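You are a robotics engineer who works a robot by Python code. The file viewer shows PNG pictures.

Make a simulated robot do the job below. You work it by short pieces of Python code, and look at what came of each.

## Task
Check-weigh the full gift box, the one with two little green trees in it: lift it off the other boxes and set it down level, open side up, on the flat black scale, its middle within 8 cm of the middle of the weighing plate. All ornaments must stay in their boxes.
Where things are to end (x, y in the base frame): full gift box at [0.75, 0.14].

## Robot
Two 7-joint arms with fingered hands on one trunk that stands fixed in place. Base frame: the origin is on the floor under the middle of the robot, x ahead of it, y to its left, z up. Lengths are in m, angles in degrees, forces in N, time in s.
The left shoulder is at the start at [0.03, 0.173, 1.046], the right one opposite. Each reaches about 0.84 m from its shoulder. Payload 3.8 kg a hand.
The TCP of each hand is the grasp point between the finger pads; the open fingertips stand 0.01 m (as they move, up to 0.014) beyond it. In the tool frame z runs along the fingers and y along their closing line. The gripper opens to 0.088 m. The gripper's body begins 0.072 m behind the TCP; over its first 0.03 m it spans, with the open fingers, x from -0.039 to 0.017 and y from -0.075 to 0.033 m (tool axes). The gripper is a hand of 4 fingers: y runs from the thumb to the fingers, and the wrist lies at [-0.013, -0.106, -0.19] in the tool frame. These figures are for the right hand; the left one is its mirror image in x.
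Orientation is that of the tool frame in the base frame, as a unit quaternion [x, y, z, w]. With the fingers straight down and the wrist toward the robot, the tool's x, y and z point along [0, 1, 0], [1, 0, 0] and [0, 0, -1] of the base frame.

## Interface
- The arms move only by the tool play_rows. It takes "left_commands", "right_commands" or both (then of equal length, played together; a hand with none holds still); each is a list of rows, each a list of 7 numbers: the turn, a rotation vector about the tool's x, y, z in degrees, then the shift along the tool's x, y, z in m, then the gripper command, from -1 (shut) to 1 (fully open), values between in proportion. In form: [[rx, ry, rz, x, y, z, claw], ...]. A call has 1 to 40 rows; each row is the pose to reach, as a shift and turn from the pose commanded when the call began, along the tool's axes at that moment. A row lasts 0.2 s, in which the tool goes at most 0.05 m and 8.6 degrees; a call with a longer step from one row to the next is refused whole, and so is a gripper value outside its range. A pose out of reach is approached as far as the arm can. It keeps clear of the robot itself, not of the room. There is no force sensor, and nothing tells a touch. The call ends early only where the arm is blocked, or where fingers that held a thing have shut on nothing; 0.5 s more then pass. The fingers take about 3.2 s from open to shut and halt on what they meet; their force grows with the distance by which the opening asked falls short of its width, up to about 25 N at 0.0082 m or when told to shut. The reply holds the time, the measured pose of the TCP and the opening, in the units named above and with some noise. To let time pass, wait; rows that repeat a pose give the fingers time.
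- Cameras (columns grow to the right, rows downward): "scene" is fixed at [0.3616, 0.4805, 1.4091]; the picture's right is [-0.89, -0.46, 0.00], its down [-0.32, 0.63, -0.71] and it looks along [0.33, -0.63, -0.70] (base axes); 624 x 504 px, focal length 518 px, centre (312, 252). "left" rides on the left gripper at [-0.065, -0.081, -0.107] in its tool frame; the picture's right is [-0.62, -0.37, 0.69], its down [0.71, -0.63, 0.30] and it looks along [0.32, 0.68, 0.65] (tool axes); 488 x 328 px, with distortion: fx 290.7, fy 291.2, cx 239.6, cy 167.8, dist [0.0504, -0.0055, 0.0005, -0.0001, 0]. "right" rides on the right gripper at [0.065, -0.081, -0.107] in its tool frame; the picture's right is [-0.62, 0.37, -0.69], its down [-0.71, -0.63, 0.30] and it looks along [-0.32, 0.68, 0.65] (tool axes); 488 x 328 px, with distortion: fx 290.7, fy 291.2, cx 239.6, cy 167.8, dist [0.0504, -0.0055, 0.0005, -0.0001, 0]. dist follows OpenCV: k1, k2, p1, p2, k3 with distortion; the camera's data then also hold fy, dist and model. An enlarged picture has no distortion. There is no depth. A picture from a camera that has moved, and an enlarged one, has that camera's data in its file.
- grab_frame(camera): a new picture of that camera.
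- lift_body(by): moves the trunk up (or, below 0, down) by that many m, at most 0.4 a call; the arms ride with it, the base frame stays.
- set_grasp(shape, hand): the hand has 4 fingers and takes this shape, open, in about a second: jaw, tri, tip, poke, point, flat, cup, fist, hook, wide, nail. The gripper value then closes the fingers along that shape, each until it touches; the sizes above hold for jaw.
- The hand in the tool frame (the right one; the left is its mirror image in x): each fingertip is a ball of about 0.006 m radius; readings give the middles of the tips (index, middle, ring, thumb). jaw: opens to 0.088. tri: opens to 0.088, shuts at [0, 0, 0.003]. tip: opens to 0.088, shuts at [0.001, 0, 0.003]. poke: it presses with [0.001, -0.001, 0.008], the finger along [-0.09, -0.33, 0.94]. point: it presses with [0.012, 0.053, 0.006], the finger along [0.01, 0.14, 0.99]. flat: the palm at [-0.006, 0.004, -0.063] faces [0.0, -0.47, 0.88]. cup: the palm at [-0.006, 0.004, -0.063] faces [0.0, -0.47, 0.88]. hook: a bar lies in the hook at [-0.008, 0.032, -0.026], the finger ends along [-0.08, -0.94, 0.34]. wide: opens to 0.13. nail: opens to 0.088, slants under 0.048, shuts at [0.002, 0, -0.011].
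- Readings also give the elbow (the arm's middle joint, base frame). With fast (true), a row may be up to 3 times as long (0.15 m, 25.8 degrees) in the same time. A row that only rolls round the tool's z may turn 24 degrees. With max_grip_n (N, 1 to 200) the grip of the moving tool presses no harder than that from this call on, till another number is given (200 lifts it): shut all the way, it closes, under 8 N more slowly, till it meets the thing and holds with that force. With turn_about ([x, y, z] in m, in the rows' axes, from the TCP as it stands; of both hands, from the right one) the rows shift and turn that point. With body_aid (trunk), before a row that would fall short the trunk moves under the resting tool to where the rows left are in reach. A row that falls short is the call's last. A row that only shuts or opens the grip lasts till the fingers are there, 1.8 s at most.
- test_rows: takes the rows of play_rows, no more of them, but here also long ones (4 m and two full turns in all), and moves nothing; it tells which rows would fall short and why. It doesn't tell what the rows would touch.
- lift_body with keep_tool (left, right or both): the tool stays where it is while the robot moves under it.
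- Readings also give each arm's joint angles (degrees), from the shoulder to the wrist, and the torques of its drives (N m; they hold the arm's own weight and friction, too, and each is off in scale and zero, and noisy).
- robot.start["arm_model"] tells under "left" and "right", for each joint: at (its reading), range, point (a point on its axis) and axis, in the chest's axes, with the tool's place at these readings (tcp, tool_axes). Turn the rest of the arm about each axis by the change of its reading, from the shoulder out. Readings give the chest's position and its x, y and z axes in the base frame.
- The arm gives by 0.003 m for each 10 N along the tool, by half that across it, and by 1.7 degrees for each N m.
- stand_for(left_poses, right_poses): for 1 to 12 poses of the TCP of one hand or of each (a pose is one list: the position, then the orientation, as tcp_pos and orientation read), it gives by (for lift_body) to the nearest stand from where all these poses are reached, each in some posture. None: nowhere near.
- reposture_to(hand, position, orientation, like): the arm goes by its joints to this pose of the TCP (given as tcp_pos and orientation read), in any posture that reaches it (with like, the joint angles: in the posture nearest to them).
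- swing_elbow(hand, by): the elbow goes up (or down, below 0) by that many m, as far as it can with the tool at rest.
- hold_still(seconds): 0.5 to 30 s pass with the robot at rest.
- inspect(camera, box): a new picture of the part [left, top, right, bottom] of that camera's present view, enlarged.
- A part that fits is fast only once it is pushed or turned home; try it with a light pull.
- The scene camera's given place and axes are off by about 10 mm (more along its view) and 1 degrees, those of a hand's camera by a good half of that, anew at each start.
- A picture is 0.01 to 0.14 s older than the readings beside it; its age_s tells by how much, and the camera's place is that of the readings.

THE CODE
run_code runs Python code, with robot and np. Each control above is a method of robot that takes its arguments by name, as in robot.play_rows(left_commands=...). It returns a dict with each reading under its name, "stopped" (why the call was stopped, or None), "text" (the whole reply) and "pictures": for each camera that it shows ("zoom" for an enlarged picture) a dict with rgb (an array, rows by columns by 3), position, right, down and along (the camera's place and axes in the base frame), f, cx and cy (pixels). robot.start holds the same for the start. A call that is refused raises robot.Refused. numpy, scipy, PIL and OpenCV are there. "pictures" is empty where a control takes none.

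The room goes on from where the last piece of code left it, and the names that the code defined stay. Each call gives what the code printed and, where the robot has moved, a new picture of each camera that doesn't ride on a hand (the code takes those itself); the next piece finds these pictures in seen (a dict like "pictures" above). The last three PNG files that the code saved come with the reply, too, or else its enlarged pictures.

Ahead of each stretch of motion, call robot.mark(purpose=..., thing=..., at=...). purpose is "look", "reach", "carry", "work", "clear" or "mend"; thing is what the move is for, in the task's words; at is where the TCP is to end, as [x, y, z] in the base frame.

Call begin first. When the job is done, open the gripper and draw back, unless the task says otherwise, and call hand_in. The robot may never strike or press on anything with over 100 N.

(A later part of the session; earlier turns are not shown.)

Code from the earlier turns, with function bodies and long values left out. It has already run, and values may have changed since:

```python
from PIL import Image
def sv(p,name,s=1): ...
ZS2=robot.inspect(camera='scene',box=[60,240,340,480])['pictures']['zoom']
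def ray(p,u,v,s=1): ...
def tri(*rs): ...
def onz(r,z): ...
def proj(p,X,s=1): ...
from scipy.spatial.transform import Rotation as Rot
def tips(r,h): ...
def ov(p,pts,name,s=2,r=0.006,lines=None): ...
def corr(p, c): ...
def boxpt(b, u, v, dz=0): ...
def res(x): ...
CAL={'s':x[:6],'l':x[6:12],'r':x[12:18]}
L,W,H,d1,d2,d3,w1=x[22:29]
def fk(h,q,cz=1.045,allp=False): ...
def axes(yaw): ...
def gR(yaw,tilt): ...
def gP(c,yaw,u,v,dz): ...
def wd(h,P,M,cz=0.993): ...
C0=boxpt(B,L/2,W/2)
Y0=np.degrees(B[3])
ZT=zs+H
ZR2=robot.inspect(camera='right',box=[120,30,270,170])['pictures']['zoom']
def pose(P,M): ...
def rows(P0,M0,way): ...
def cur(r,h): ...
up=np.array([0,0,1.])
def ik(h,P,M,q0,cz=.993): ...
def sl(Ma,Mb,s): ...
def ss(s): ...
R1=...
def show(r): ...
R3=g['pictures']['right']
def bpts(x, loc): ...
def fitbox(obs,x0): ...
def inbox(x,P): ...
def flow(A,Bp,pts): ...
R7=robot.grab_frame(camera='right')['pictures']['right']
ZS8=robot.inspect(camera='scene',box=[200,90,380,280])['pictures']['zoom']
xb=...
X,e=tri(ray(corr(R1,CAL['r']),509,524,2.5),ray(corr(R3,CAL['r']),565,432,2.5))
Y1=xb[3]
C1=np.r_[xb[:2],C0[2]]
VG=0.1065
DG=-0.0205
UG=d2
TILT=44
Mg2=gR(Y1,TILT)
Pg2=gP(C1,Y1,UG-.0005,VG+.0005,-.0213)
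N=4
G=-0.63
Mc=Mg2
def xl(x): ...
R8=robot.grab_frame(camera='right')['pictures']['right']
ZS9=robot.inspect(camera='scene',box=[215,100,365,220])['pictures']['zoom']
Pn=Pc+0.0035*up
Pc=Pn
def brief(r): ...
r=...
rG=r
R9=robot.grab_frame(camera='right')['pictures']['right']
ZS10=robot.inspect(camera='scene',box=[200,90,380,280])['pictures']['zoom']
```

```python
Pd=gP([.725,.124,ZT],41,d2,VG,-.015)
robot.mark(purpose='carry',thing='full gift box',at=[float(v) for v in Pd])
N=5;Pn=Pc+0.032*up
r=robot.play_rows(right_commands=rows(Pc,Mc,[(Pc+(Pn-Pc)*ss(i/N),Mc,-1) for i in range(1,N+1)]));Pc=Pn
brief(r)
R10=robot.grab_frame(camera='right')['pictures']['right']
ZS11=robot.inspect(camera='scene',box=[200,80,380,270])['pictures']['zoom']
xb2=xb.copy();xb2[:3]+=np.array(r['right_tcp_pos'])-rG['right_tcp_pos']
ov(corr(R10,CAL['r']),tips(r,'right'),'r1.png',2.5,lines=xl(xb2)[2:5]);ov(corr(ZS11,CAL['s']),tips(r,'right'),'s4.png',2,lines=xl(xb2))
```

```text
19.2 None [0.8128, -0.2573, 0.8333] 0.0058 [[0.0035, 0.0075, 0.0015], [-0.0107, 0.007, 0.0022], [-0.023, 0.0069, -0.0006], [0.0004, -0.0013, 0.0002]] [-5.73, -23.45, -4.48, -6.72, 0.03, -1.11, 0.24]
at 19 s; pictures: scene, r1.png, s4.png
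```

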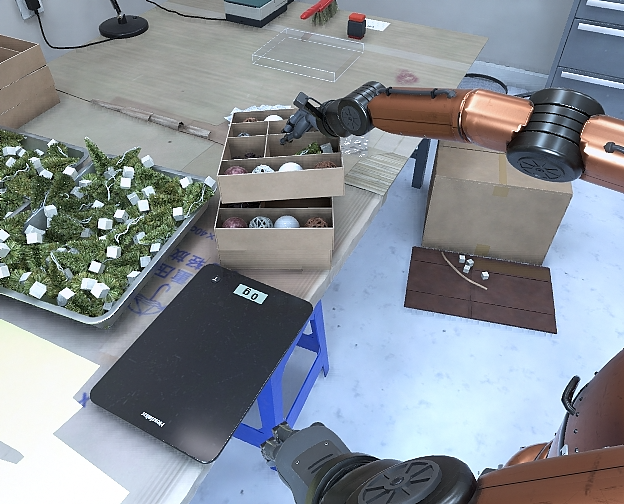

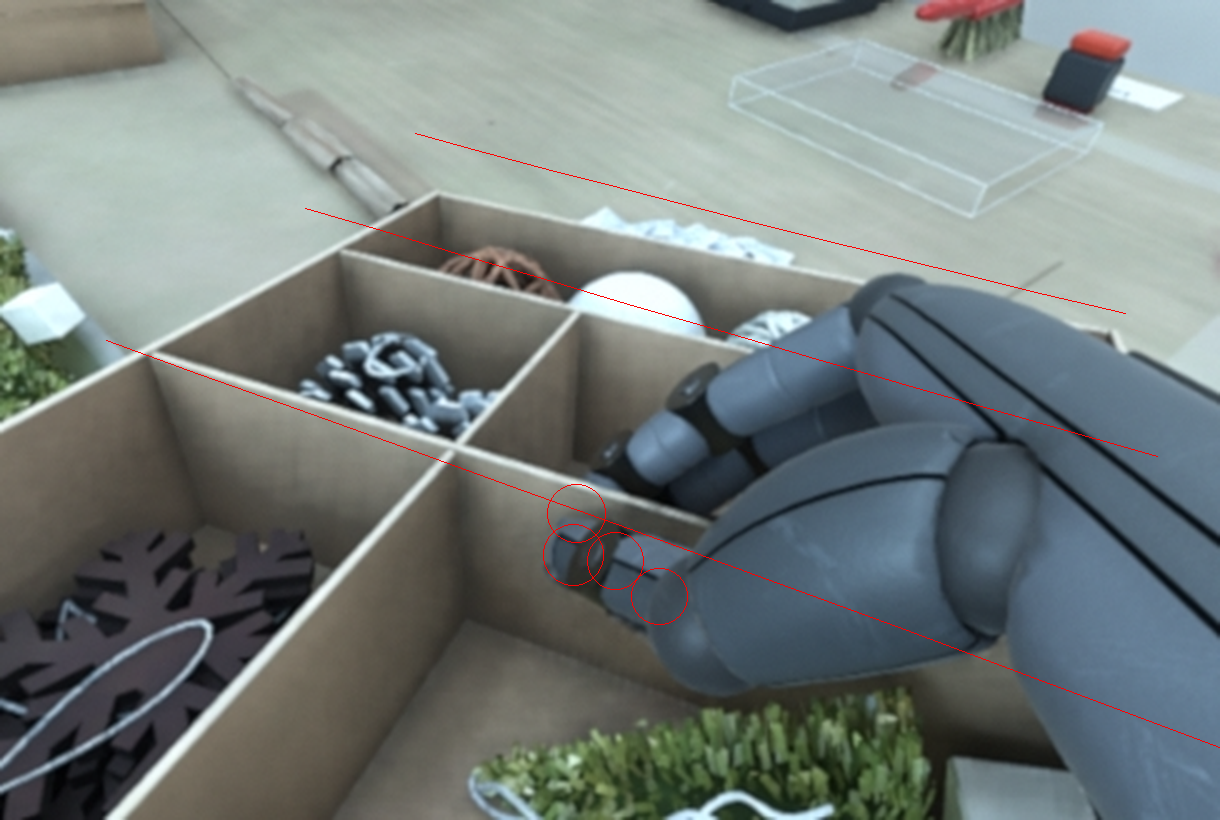

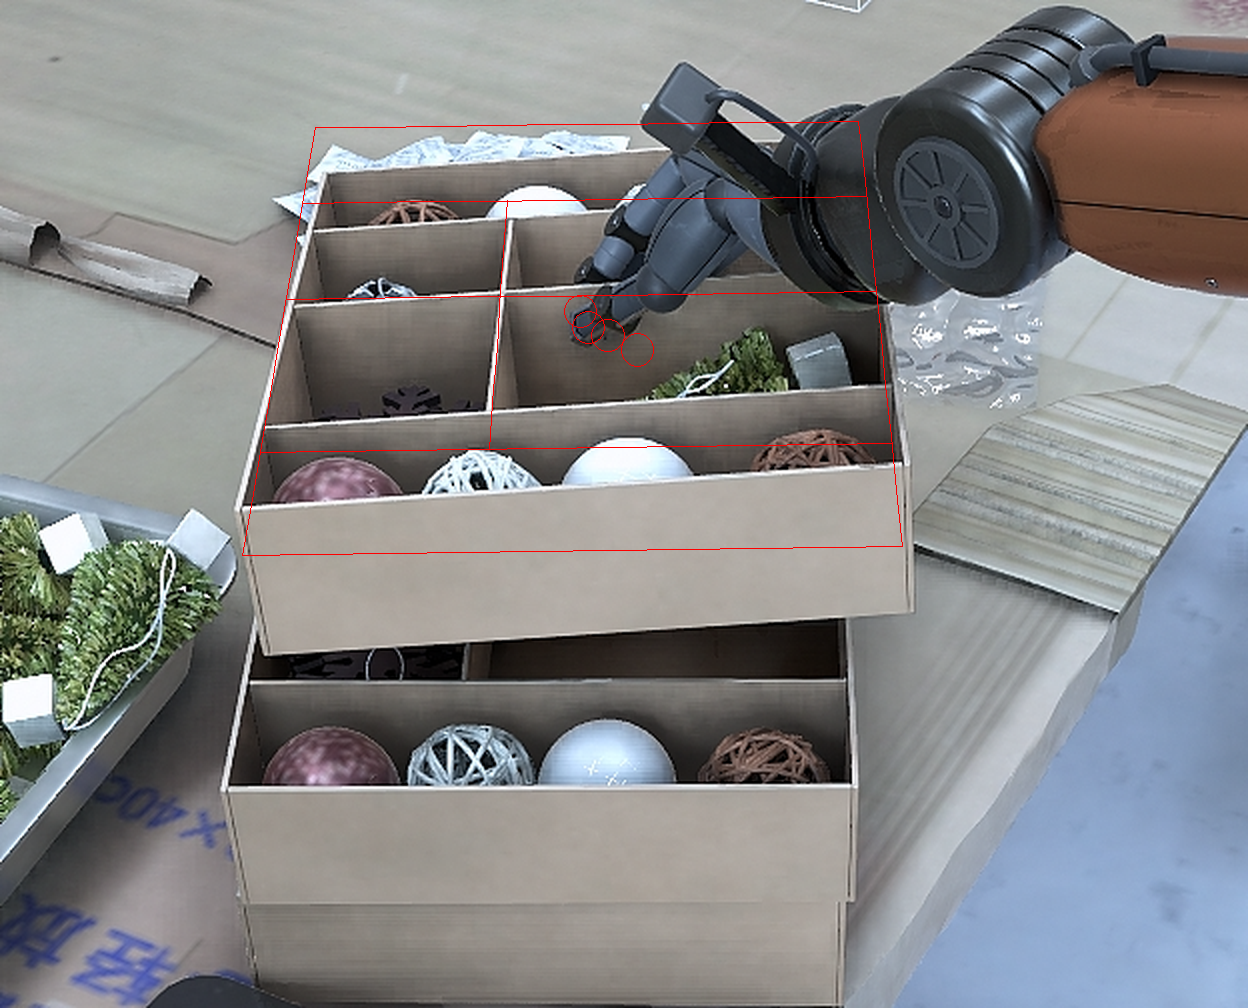

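```python
xc,e=fitbox([(corr(ZS11,CAL['s']),2,[((0,W,0),(237,509)),((0,0,0),(909,460)),((0,W,-H),(265,655)),((0,0,-H),(913,612)),((L,W,0),(324,172)),((d2,w1,0),(501,292)),((d2,W,0),(291,306)),((d1,w1,0),(488,412)),((d1,0,0),(893,385)),((d3,w1,0),(510,219))]),
(corr(R10,CAL['r']),2.5,[((L,W,0),(437,191)),((d2,w1,0),(454,446)),((d2,W,0),(135,349)),((d3,w1,0),(578,311))])],np.r_[C1+.03*up,Y1,0,0])
print(xc,e);print(bpts(xc,[(0,0,-H),(L,0,-H),(L,W,-H),(0,W,-H),(L-.025,W,-H)]))
print(inbox(xc,tips(r,'right')))
Rb=Rot.from_euler('ZYX',xc[3:],degrees=True)*Rot.from_euler('z',Y1,degrees=True).inv()
print('rot in tool',np.degrees(Mc.T@Rb.as_rotvec()))
R11=robot.grab_frame(camera='right')['pictures']['right'];FP=np.array([(437,191),(454,446),(135,349),(578,311),(338,165),(1100,45)])/2.5;print(flow(R10,R11,FP))
```

```text
[ 0.8093 -0.2485  0.8493 29.0807  3.017   7.7031] 6.173881465179932
[[ 0.645  -0.1774  0.8183]
 [ 0.7742 -0.4135  0.782 ]
 [ 0.9614 -0.3094  0.7707]
 [ 0.8322 -0.0733  0.8071]
 [ 0.9495 -0.2877  0.774 ]]
[[ 0.1545  0.1103 -0.0122]
 [ 0.1555  0.1011 -0.023 ]
 [ 0.1563  0.0907 -0.03  ]
 [ 0.146   0.1072 -0.0147]]
rot in tool [ 5.4951 -3.0221  5.3907]
[[ 0.0305 -0.0409]
 [-0.005  -0.0029]
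 [-0.008  -0.008 ]
 [ 0.0346 -0.0182]
 [ 0.0073 -0.0073]
 [ 0.0696 -0.0756]]
at 19 s; pictures: none, as the robot has not moved
```

```python
def Rx(x): return Rot.from_euler('ZYX',x[3:],degrees=True).as_matrix()
def hand_for(x,xc,Pc,Mc):
    D=Rx(x)@Rx(xc).T;return x[:3]+D@(Pc-xc[:3]),D@Mc
COR=[(0,0,-H),(L,0,-H),(L,W,-H),(0,W,-H)]
for c,y in (((.73,.128),46),((.725,.125),42),((.725,.125),46),((.722,.122),38),((.72,.12),42),((.715,.118),36)):
    xd=np.r_[c,ZT-.005,y,0,0];Pd,Md=hand_for(xd,xc,Pc,Mc)
    print(c,y,round(wd('right',Pd,Md,.9957),4),bpts(xd,COR)[2],inbox(xd,[.8268,-.0084,.671])[0,0]-L,robot.test_rows(right_commands=rows(Pc,Mc,[(Pd+.13*up,Md,-1),(Pd,Md,-1)]))['text'].split('\n')[0])
```

```text
(0.73, 0.128) 46 0.6138 [0.9022 0.1108 0.666 ] 0.028572739522937207 every row is in reach
(0.725, 0.125) 42 0.6127 [0.8956 0.0958 0.666 ] 0.031442260565564706 every row is in reach
(0.725, 0.125) 46 0.6082 [0.8972 0.1078 0.666 ] 0.03008546341325352 every row is in reach
(0.722, 0.122) 38 0.6142 [0.8901 0.081  0.666 ] 0.03146717000399407 every row is in reach
(0.72, 0.12) 42 0.6062 [0.8906 0.0908 0.666 ] 0.031072189469972034 every row is in reach
(0.715, 0.118) 36 0.6096 [0.8816 0.0712 0.666 ] 0.0321633844148404 every row is in reach
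at 19 s; pictures: scene
```

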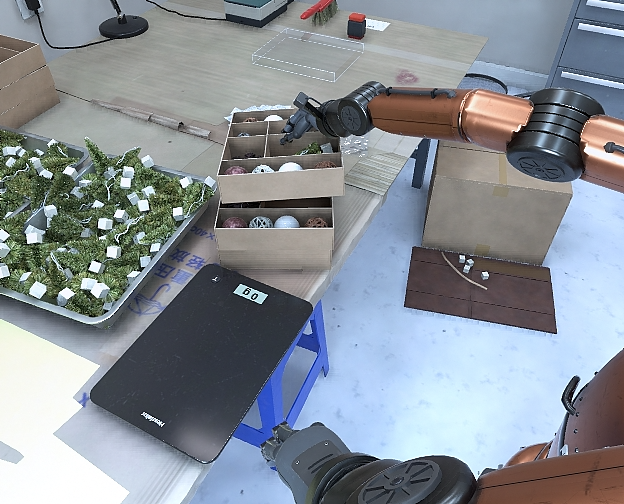

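```python
xd=np.r_[.725,.126,ZT+.03,40,0,0]
cl=lambda s:ss(min(1,max(0,s)))
N=24;way=[];x2=np.r_[gP([.648,-.146,.764],25.5,L,W,0),25.5,0,0];ok=True
for i in range(1,N+1):
    x=xc.copy();s=cl((i-1.5)/19)
    x[:2]+=(xd[:2]-xc[:2])*s;x[3]+=(xd[3]-xc[3])*s;x[4:]*=1-cl(i/7)
    x[2]=xc[2]+(.865-xc[2])*cl(i/4)+(xd[2]-.865)*cl((i-14)/10)
    way.append((*hand_for(x,xc,Pc,Mc),-1))
    q=inbox(x2,bpts(x,COR))
    if i>2 and q[:,0].max()>-0.02 and q[:,2].min()<0.02: ok=False
    print(i,x[:3],round(q[:,0].max(),3),round(q[:,2].min(),3))
rw=rows(Pc,Mc,way);t=robot.test_rows(right_commands=rw)['text'];print(ok,t)
if ok and t.startswith('every row'):
    robot.mark(purpose='carry',thing='full gift box',at=[float(v) for v in way[-1][0]-.03*up])
    r=robot.play_rows(right_commands=rw);Pc,Mc=way[-1][:2];show(r);print(Pc)
    R12=robot.grab_frame(camera='right')['pictures']['right']
    ZS12=robot.inspect(camera='scene',box=[70,230,340,470])['pictures']['zoom']
    L2=robot.grab_frame(camera='left')['pictures']['left']
    print(flow(R11,R12,FP[:4]))
    ov(corr(R12,CAL['r']),tips(r,'right'),'r1.png',2.5,lines=xl(xd)[2:5]);ov(corr(ZS12,CAL['s']),tips(r,'right'),'s4.png',2,lines=xl(xd));ov(corr(L2,CAL['l']),[],'l1.png',2.5,lines=xl(xd))
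```

```text
1 [ 0.8093 -0.2485  0.8518] 0.296 0.01
2 [ 0.8092 -0.2477  0.8572] 0.297 0.019
3 [ 0.8078 -0.2418  0.8626] 0.293 0.029
4 [ 0.8053 -0.2307  0.865 ] 0.284 0.036
5 [ 0.8018 -0.215   0.865 ] 0.271 0.041
6 [ 0.7974 -0.1954  0.865 ] 0.253 0.044
7 [ 0.7922 -0.1725  0.865 ] 0.232 0.046
8 [ 0.7865 -0.147   0.865 ] 0.208 0.046
9 [ 0.7803 -0.1195  0.865 ] 0.181 0.046
10 [ 0.7738 -0.0907  0.865 ] 0.154 0.046
11 [ 0.7672 -0.0612  0.865 ] 0.126 0.046
12 [ 0.7605 -0.0318  0.865 ] 0.098 0.046
13 [ 0.754 -0.003  0.865] 0.07 0.046
14 [0.7479 0.0245 0.865 ] 0.044 0.046
15 [0.7421 0.05   0.862 ] 0.019 0.043
16 [0.7369 0.0729 0.8537] -0.003 0.034
17 [0.7325 0.0926 0.8415] -0.022 0.022
18 [0.729  0.1083 0.8268] -0.037 0.007
19 [0.7265 0.1194 0.8107] -0.048 -0.009
20 [0.7252 0.1252 0.7946] -0.053 -0.025
21 [0.725  0.126  0.7799] -0.054 -0.04
22 [0.725  0.126  0.7677] -0.054 -0.052
23 [0.725  0.126  0.7595] -0.054 -0.06
24 [0.725  0.126  0.7564] -0.054 -0.063
True every row is in reach
right fingertips at the last pose, as now bent (base frame): [[0.74, 0.114, 0.744], [0.733, 0.108, 0.734], [0.726, 0.1, 0.726], [0.731, 0.118, 0.742]]
None
time_s: 24.7
right_tcp_pos: [0.7313, 0.1165, 0.7421]
right_orientation: [0.851, 0.336, 0.396, -0.077]
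right_opening: 0.0051
right_shape: jaw
right_fingertips: [[0.005, 0.0063, 0.0017], [-0.0107, 0.007, 0.0022], [-0.0236, 0.0081, 0.0008], [0.0004, -0.0013, 0.0002]]
right_joint angles: [-44.7, 117.3, -97.0, 41.0, 45.2, 20.2, 108.2]
right_joint torques: [-4.93, -23.96, -7.72, 0.76, -0.18, -0.7, 0.18]
right_elbow: [0.2574, 0.046, 0.9227]
right joints allow a turn about the tool's z of: [20.0, -10.0]
trunk travel left (down, up): [-0.003, 0.587]
chest position: [0.0003, -0.0004, 0.9956]
[0.7322 0.118  0.7418]
[[-11.0379   1.4855]
 [ -3.4225   2.76  ]
 [-65.3081  28.0031]
 [-12.1143   1.8107]]
at 25 s; pictures: scene, r1.png, s4.png, l1.png
```

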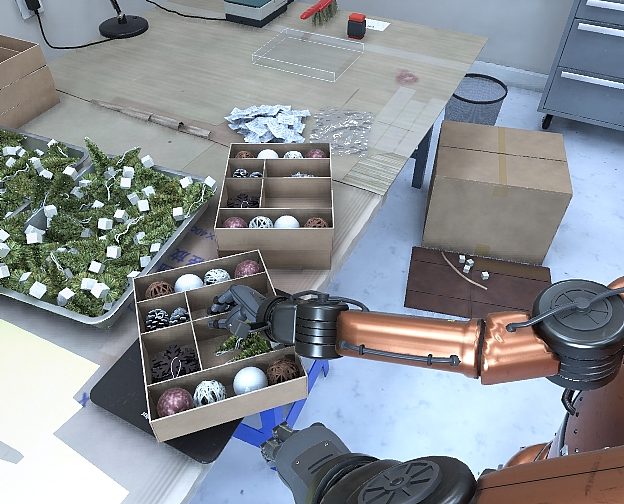

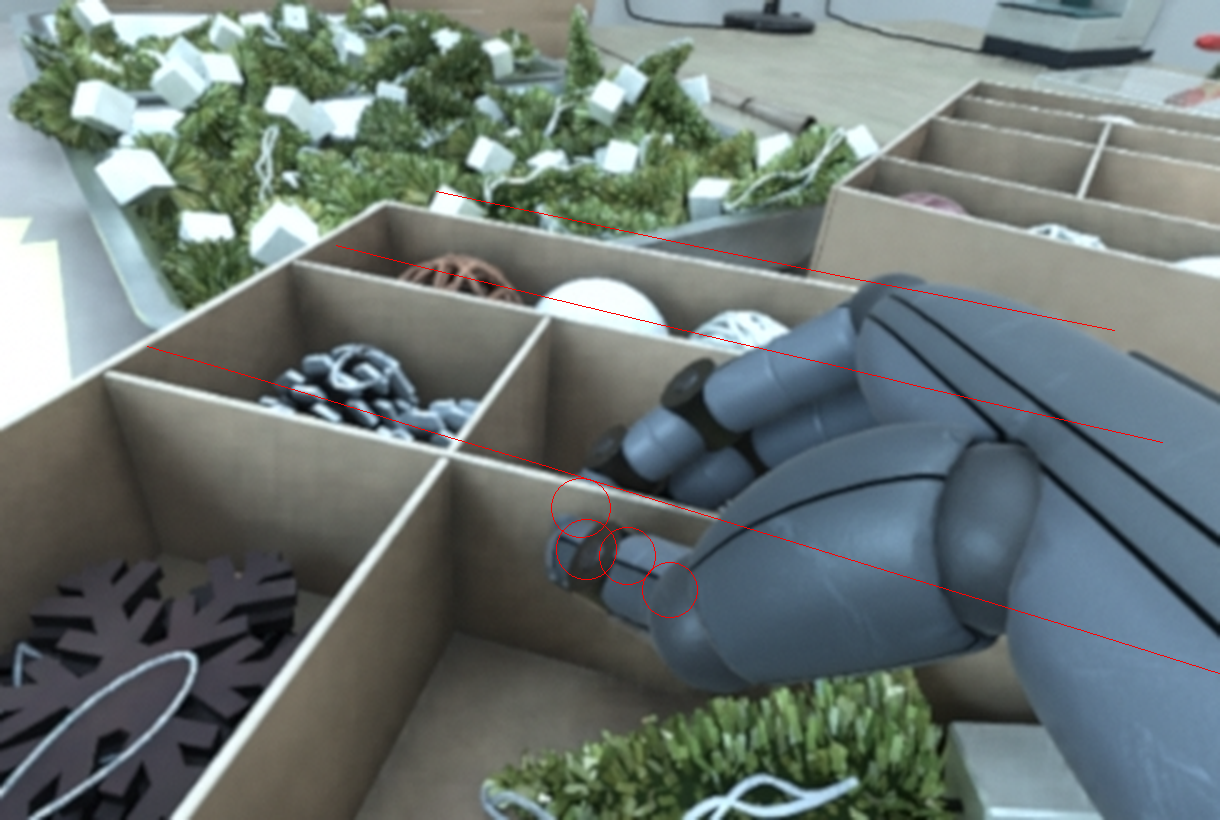

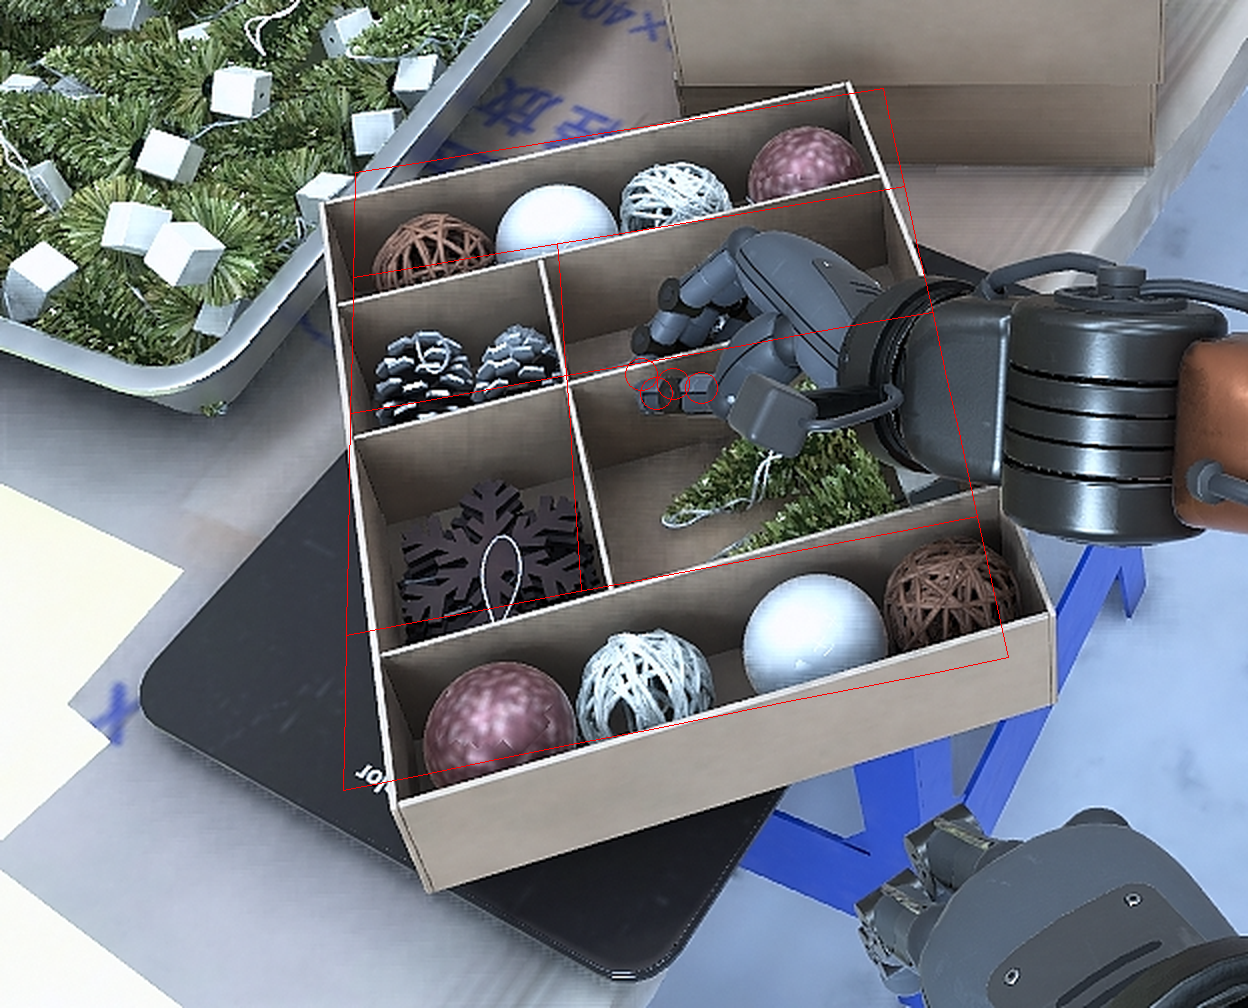

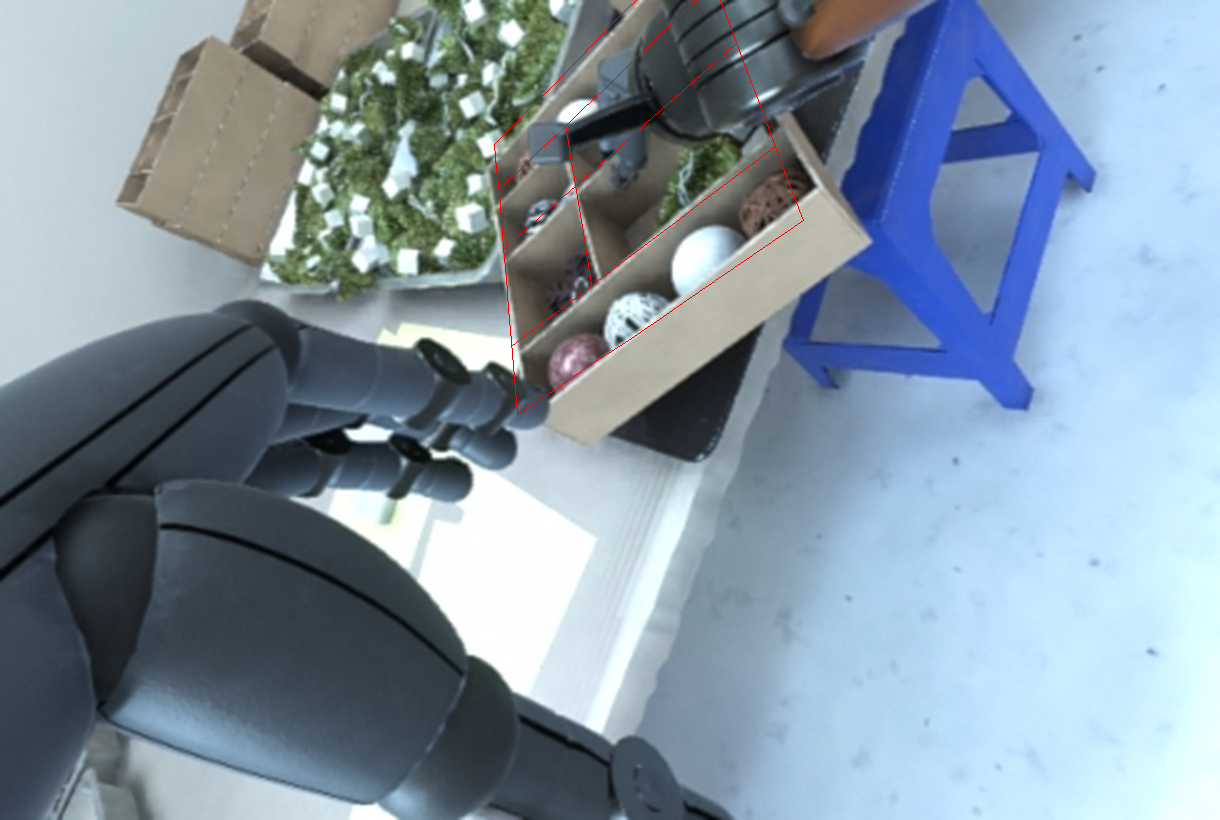

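```python
xe,e=fitbox([(corr(ZS12,CAL['s']),2,[((0,W,0),(394,803)),((0,0,0),(1054,612)),((0,W,-H),(428,893)),((0,0,-H),(1056,702)),((L,W,0),(320,202)),((L,0,0),(849,82)),((d2,w1,0),(566,381)),((d2,W,0),(349,439)),((d1,w1,0),(610,590)),((d3,w1,0),(541,257))]),
(corr(R12,CAL['r']),2.5,[((L,W,0),(386,200)),((d2,w1,0),(446,450)),((d2,W,0),(92,370)),((d3,w1,0),(549,317))])],xd)
print(xe,e);print(bpts(xe,COR));print(inbox(xe,tips(r,'right')))
# tray rim
cs=corr(ZS12,CAL['s']);print([onz(ray(cs,*uv,2),.7055) for uv in ((252,355),(320,272),(470,100))])
for c,y,k in (((.725,.126),xe[3],0),((.725,.126),xe[3]-3,0),((.725,.126),xe[3],.5)):
    xf=np.r_[c,ZT-.008,y,xe[4:]*k];Pd,Md=hand_for(xf,xe,Pc,Mc)
    print(c,y,Pd,round(wd('right',Pd,Md,.9957),4),bpts(xf,COR)[2],inbox(xf,[.8268,-.0084,.671])[0,0]-L,robot.test_rows(right_commands=rows(Pc,Mc,[(Pd,Md,-1)]))['text'].split('\n')[0])
```

```text
[ 0.7226  0.1261  0.7577 46.2659 -0.6282  1.7658] 6.187898405964063
[[ 0.5496  0.144   0.7053]
 [ 0.7458 -0.0436  0.697 ]
 [ 0.8941  0.1114  0.6993]
 [ 0.6978  0.299   0.7077]]
[[ 0.1554  0.1101 -0.0117]
 [ 0.1569  0.0995 -0.0232]
 [ 0.1583  0.0894 -0.0313]
 [ 0.1479  0.1067 -0.0152]]
[array([0.9074, 0.1566, 0.7055]), array([0.9125, 0.1105, 0.7055]), array([0.9209, 0.0021, 0.7055])]
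(0.725, 0.126) 46.265904250044876 [0.7347 0.1175 0.7029] 0.6198 [0.8973 0.1096 0.663 ] 0.03065783617662482 every row is in reach
(0.725, 0.126) 43.265904250044876 [0.7343 0.117  0.7029] 0.6243 [0.8962 0.1006 0.663 ] 0.03182894549664578 every row is in reach
(0.725, 0.126) 46.265904250044876 [0.7346 0.1177 0.7027] 0.6194 [0.8969 0.1104 0.6615] 0.0313663912205977 every row is in reach
at 25 s; pictures: scene
```

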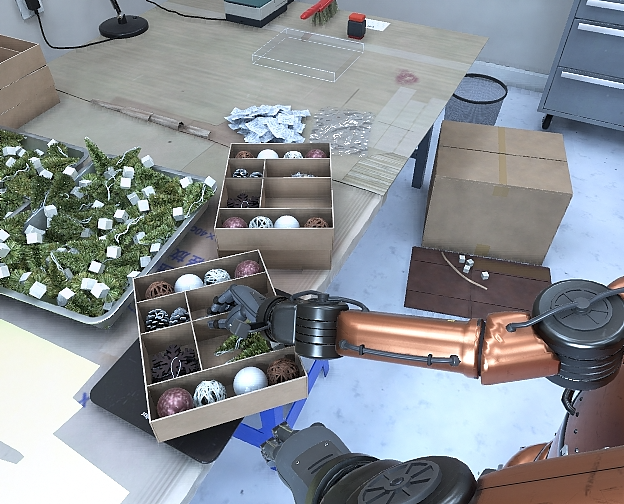

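```python
xf=np.r_[.7226,.127,ZT-.004,xe[3],0,0];Pd,Md=hand_for(xf,xe,Pc,Mc)
robot.mark(purpose='carry',thing='full gift box',at=[float(v) for v in Pd])
N=7
r=robot.play_rows(right_commands=rows(Pc,Mc,[(Pc+(Pd-Pc)*ss(i/N),sl(Mc,Md,cl(i/5) if False else ss(min(1,i/5))),-1) for i in range(1,N+1)]));Pc,Mc=Pd,Md
show(r);print(Pc)
xs=xf.copy();xs[2]=ZT
R13=robot.grab_frame(camera='right')['pictures']['right']
ZS13=robot.inspect(camera='scene',box=[70,230,340,470])['pictures']['zoom']
L3=robot.inspect(camera='left',box=[170,30,390,200])['pictures']['zoom']
ov(corr(R13,CAL['r']),tips(r,'right'),'r1.png',2.5,lines=xl(xs)[2:5]);ov(corr(ZS13,CAL['s']),tips(r,'right'),'s4.png',2,lines=xl(xs));ov(corr(L3,CAL['l']),[],'l1.png',2.5,lines=xl(xs))
```

```text
None
time_s: 26.5
right_tcp_pos: [0.7324, 0.1184, 0.709]
right_orientation: [0.85, 0.342, 0.396, -0.063]
right_opening: 0.0052
right_shape: jaw
right_fingertips: [[0.005, 0.0063, 0.0017], [-0.0107, 0.007, 0.0022], [-0.0236, 0.0081, 0.0008], [0.0004, -0.0013, 0.0002]]
right_joint angles: [-39.2, 118.0, -92.7, 31.0, 19.2, 22.2, 129.1]
right_joint torques: [-4.49, -19.88, -4.9, -0.38, -0.1, -0.38, 0.12]
right_elbow: [0.2729, 0.021, 0.9068]
right joints allow a turn about the tool's z of: [10.0, 0.0]
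trunk travel left (down, up): [-0.003, 0.587]
chest position: [0.0001, 0.0003, 0.9955]
[0.7323 0.1185 0.7069]
at 26 s; pictures: scene, r1.png, s4.png, l1.png
```

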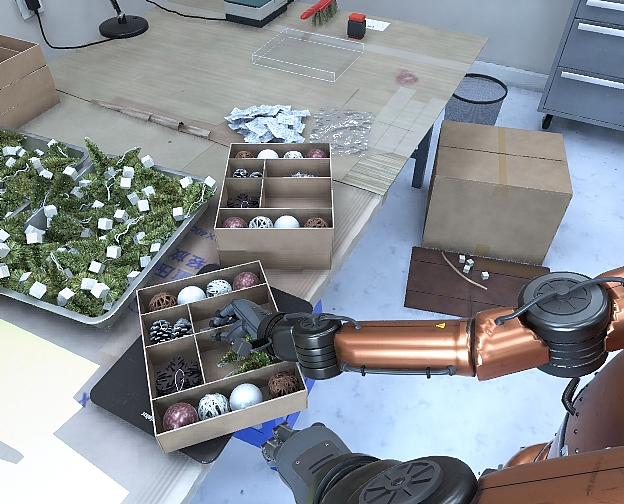

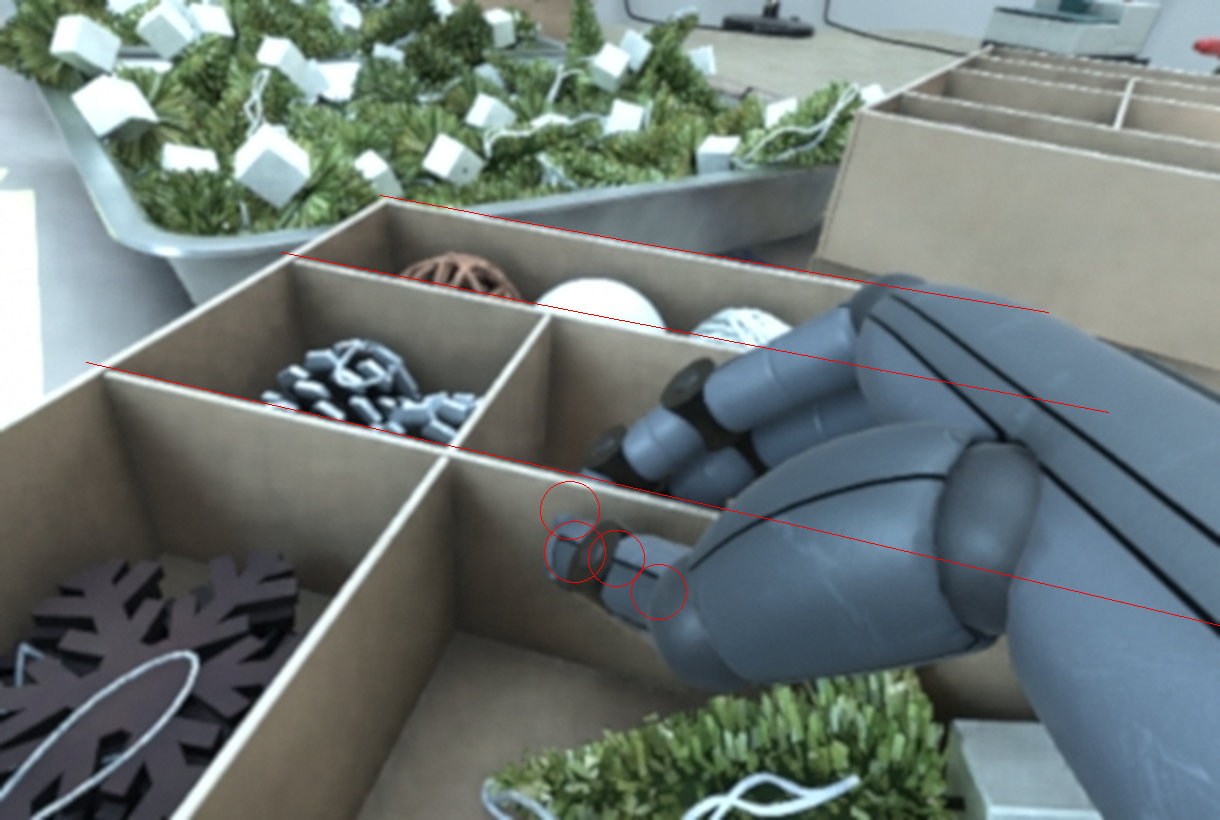

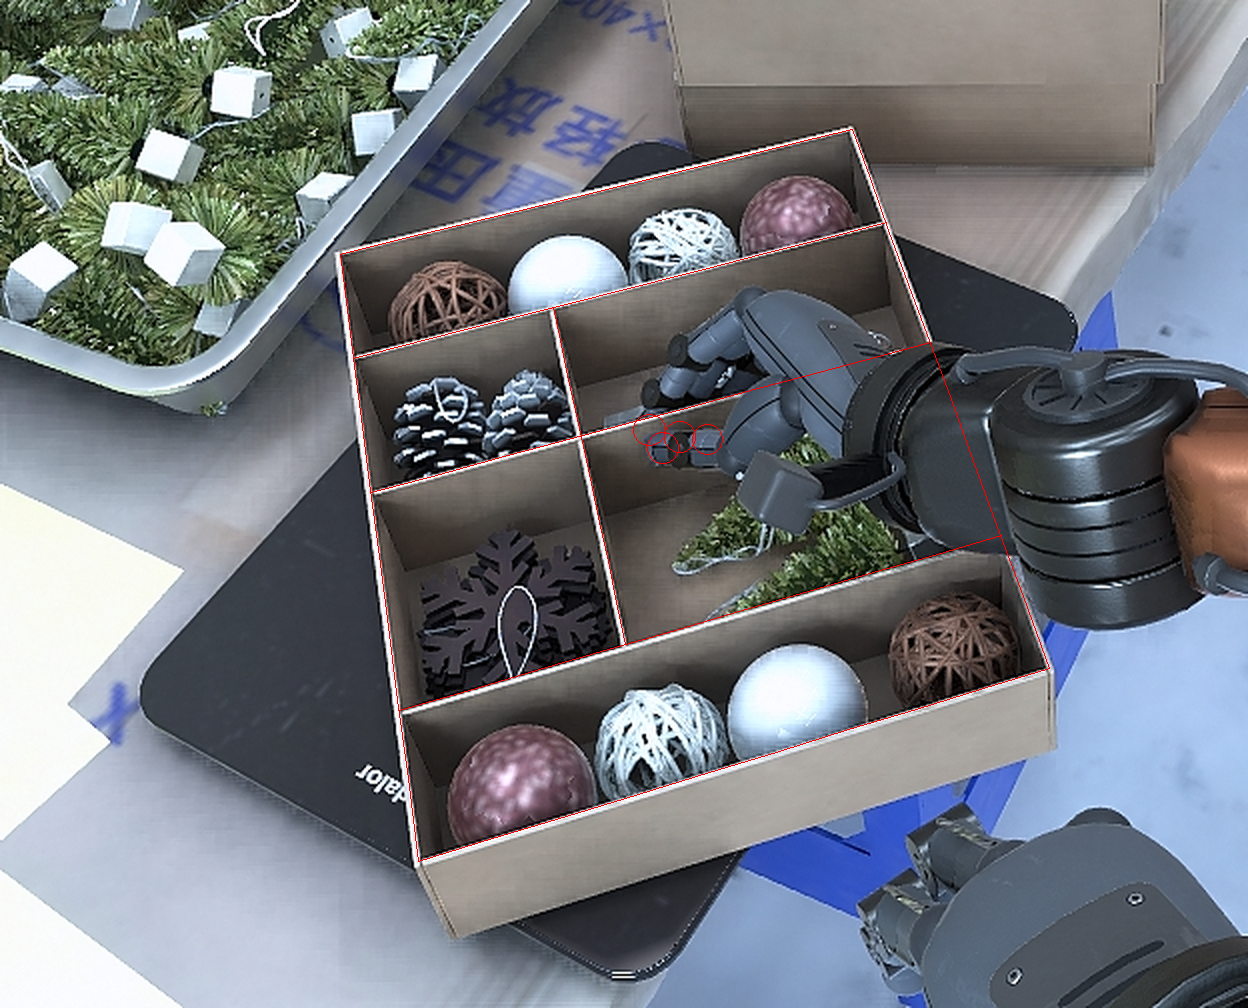

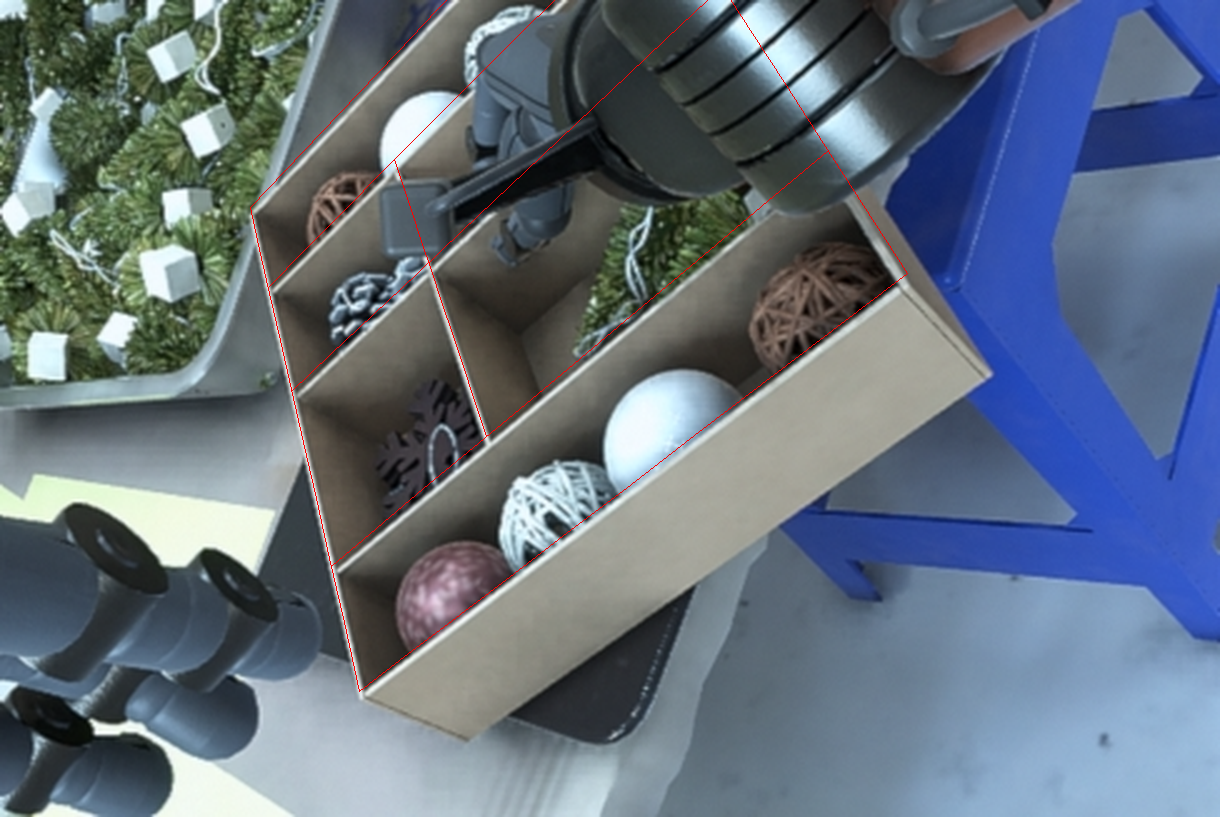

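```python
Pe=np.array([.60,-.04,.89]);N=13;G=-0.45
way=[(Pc,Mc,G)]
for i in range(1,N+1):
    P=Pc.copy();P[2]+=(Pe[2]-Pc[2])*ss(min(1,i/11));P[:2]+=(Pe[:2]-Pc[:2])*ss(max(0,(i-4)/9))
    way.append((P,Mc,G+(1-G)*min(1,max(0,(i-4)/7))))
rw=rows(Pc,Mc,way);t=robot.test_rows(right_commands=rw)['text'];print(t)
if t.startswith('every row'):
    robot.mark(purpose='clear',thing='full gift box',at=[float(v) for v in Pe])
    r=robot.play_rows(right_commands=rw);Pc=Pe;show(r)
    ZS14=robot.inspect(camera='scene',box=[70,230,340,470])['pictures']['zoom']
    ZS15=robot.inspect(camera='scene',box=[200,100,360,280])['pictures']['zoom']
    L4=robot.inspect(camera='left',box=[160,0,400,200])['pictures']['zoom']
    ov(corr(ZS14,CAL['s']),[],'s4.png',2,lines=xl(xs));ov(corr(L4,CAL['l']),[],'l1.png',2.5);sv(ZS15,'s5.png',1.5)
```

```text
every row is in reach
right fingertips at the last pose, as now bent (base frame): [[0.608, -0.042, 0.893], [0.601, -0.05, 0.883], [0.595, -0.059, 0.873], [0.599, -0.039, 0.89]]
None
time_s: 30.5
right_tcp_pos: [0.5997, -0.0385, 0.8896]
right_orientation: [0.849, 0.343, 0.396, -0.064]
right_opening: 0.083
right_shape: jaw
right_fingertips: [[0.0046, 0.0483, 0.0017], [-0.0089, 0.0491, 0.0044], [-0.0225, 0.0506, 0.0006], [0.0006, -0.05, 0.0014]]
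right_joint angles: [-66.7, 72.6, -66.8, 113.2, 4.1, -21.3, 100.1]
right_joint torques: [-3.64, -13.77, -7.35, -3.11, 0.18, -0.55, 0.17]
right_elbow: [0.1824, 0.0543, 1.167]
right joints allow a turn about the tool's z of: [180.0, -360.0]
trunk travel left (down, up): [-0.003, 0.587]
chest position: [0.0012, 0.0005, 0.9962]
at 31 s; pictures: scene, s4.png, l1.png, s5.png
```

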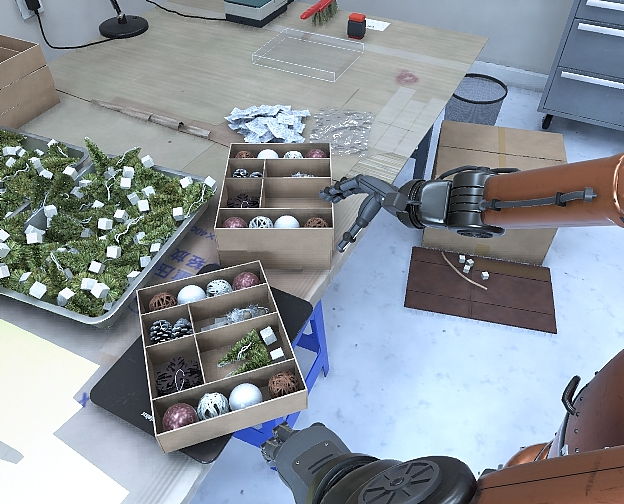

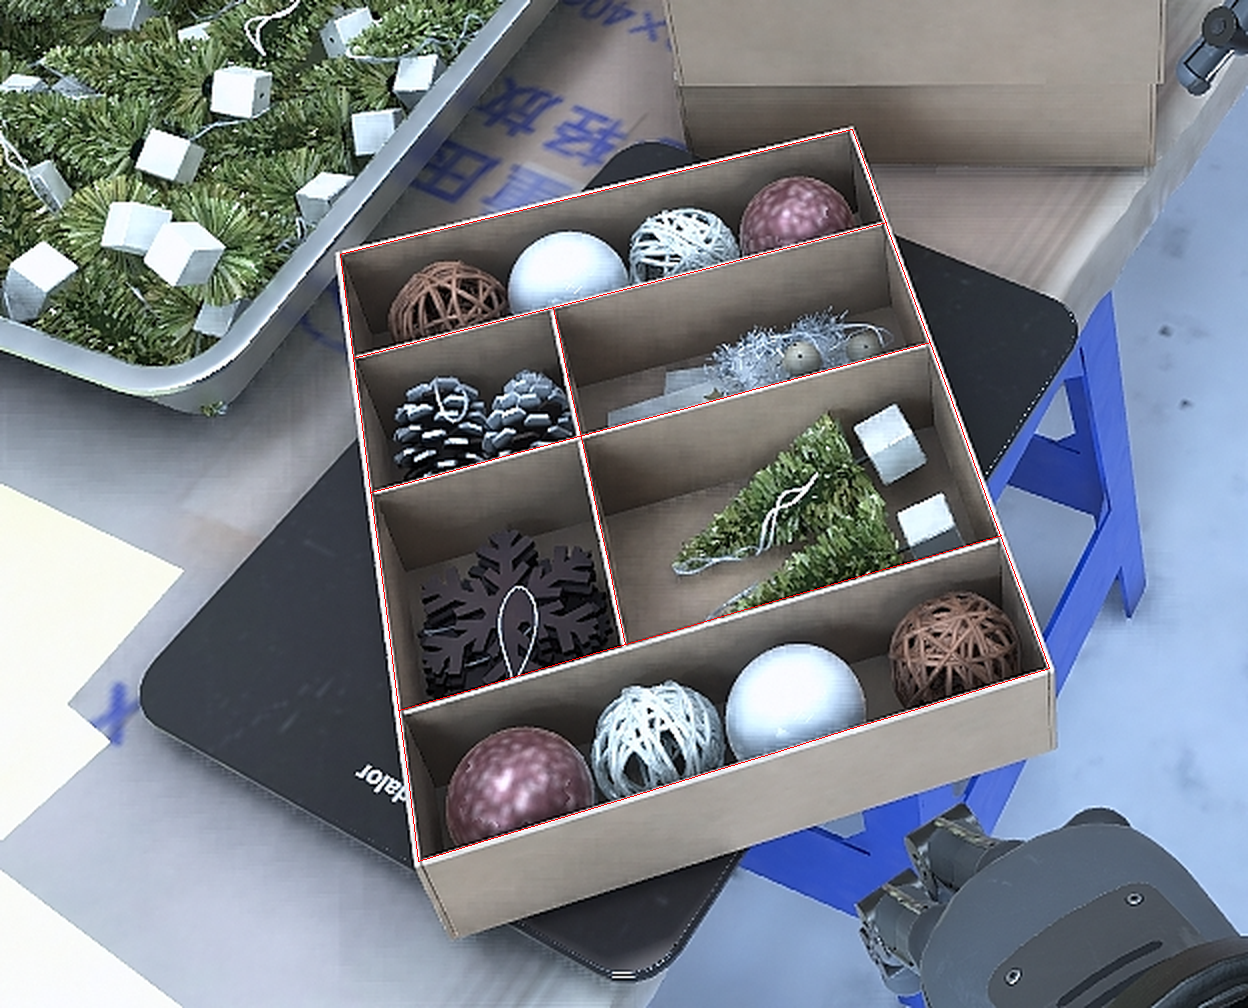

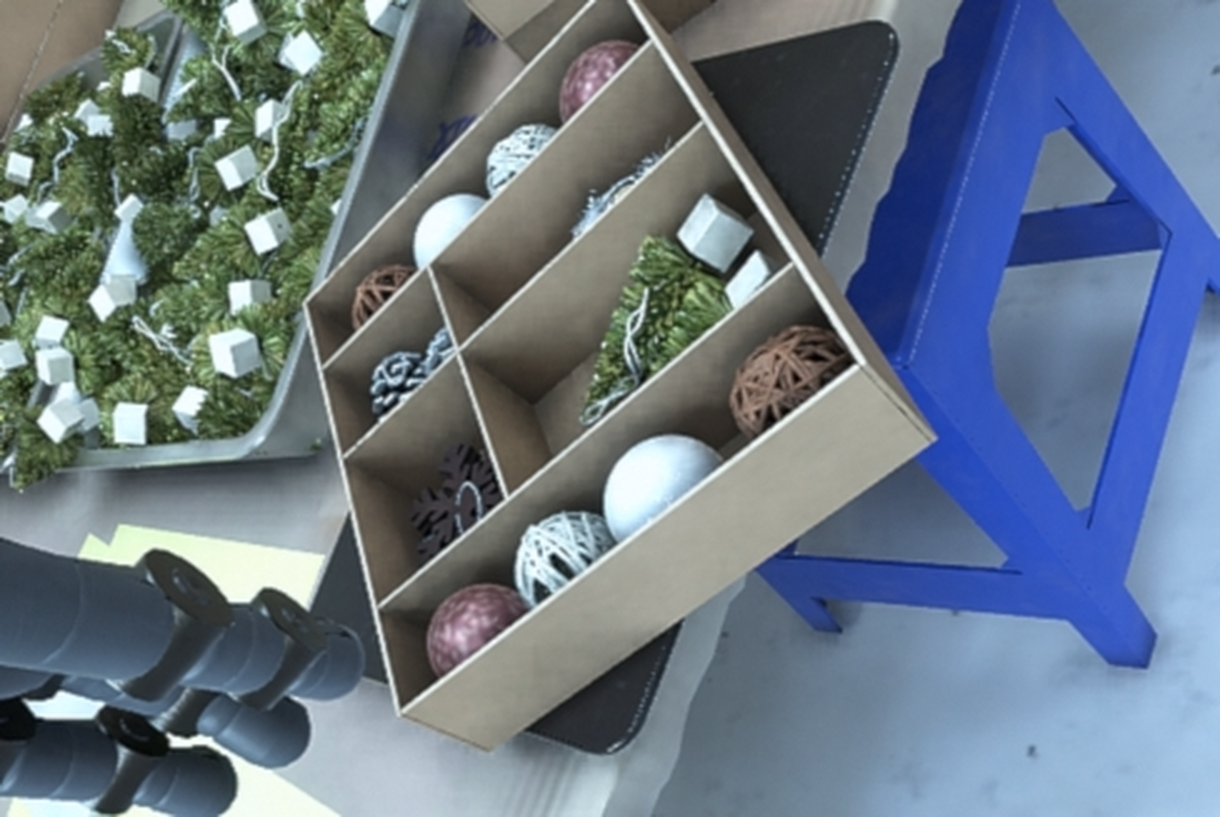

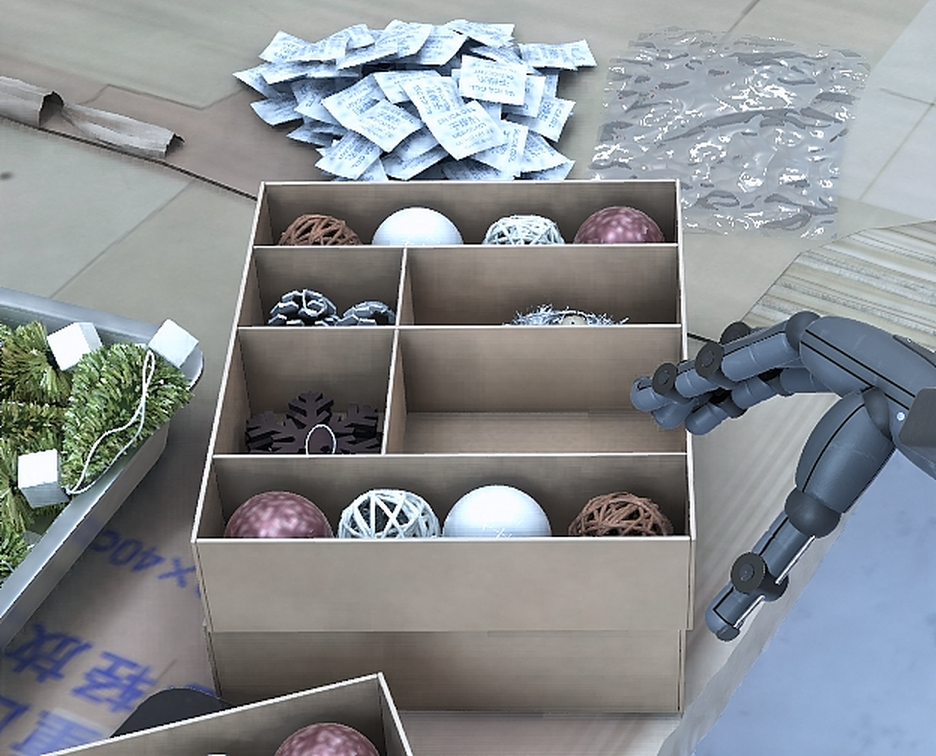

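```python
xz,e=fitbox([(corr(ZS14,CAL['s']),2,[((0,W,0),(417,863)),((0,0,0),(1053,668)),((0,W,-H),(452,940)),((0,0,-H),(1056,748)),((L,W,0),(336,251)),((L,0,0),(853,127)),((d2,w1,0),(579,437))]),
(corr(L4,CAL['l']),2.5,[((0,W,0),(399,714)),((0,0,0),(866,362)),((0,0,-H),(936,437)),((0,W,-H),(490,751)),((L,W,0),(305,301)),((d2,w1,0),(457,351))])],xs)
print(xz,e,np.linalg.norm(xz[:2]-[.75,.14]));print(bpts(xz,COR));print('tare clearance',inbox(xz,[.8268,-.0084,.671])[0,0]-L)
def enh(p,name,lo,hi,s=2):
    a=np.clip((p['rgb'].astype(float)-lo)/(hi-lo),0,1)*255;im=Image.fromarray(a.astype(np.uint8));im.resize((int(im.width*s),int(im.height*s)),Image.LANCZOS).save(name)
enh(ZS2,'a.png',30,100,1.6)
enh(robot.inspect(camera='left',box=[285,0,375,60])['pictures']['zoom'],'b.png',10,180)
sv(robot.grab_frame(camera='right')['pictures']['right'],'c.png',2)
```

```text
[ 0.7222  0.1281  0.7267 46.2442  0.1453 -0.3992] 4.803294924426268 0.030227219497829444
[[ 0.5501  0.1442  0.6706]
 [ 0.7463 -0.0436  0.6725]
 [ 0.8946  0.1113  0.672 ]
 [ 0.6985  0.2991  0.6701]]
tare clearance 0.03375771736654287
at 31 s; pictures: a.png, b.png, c.png
```

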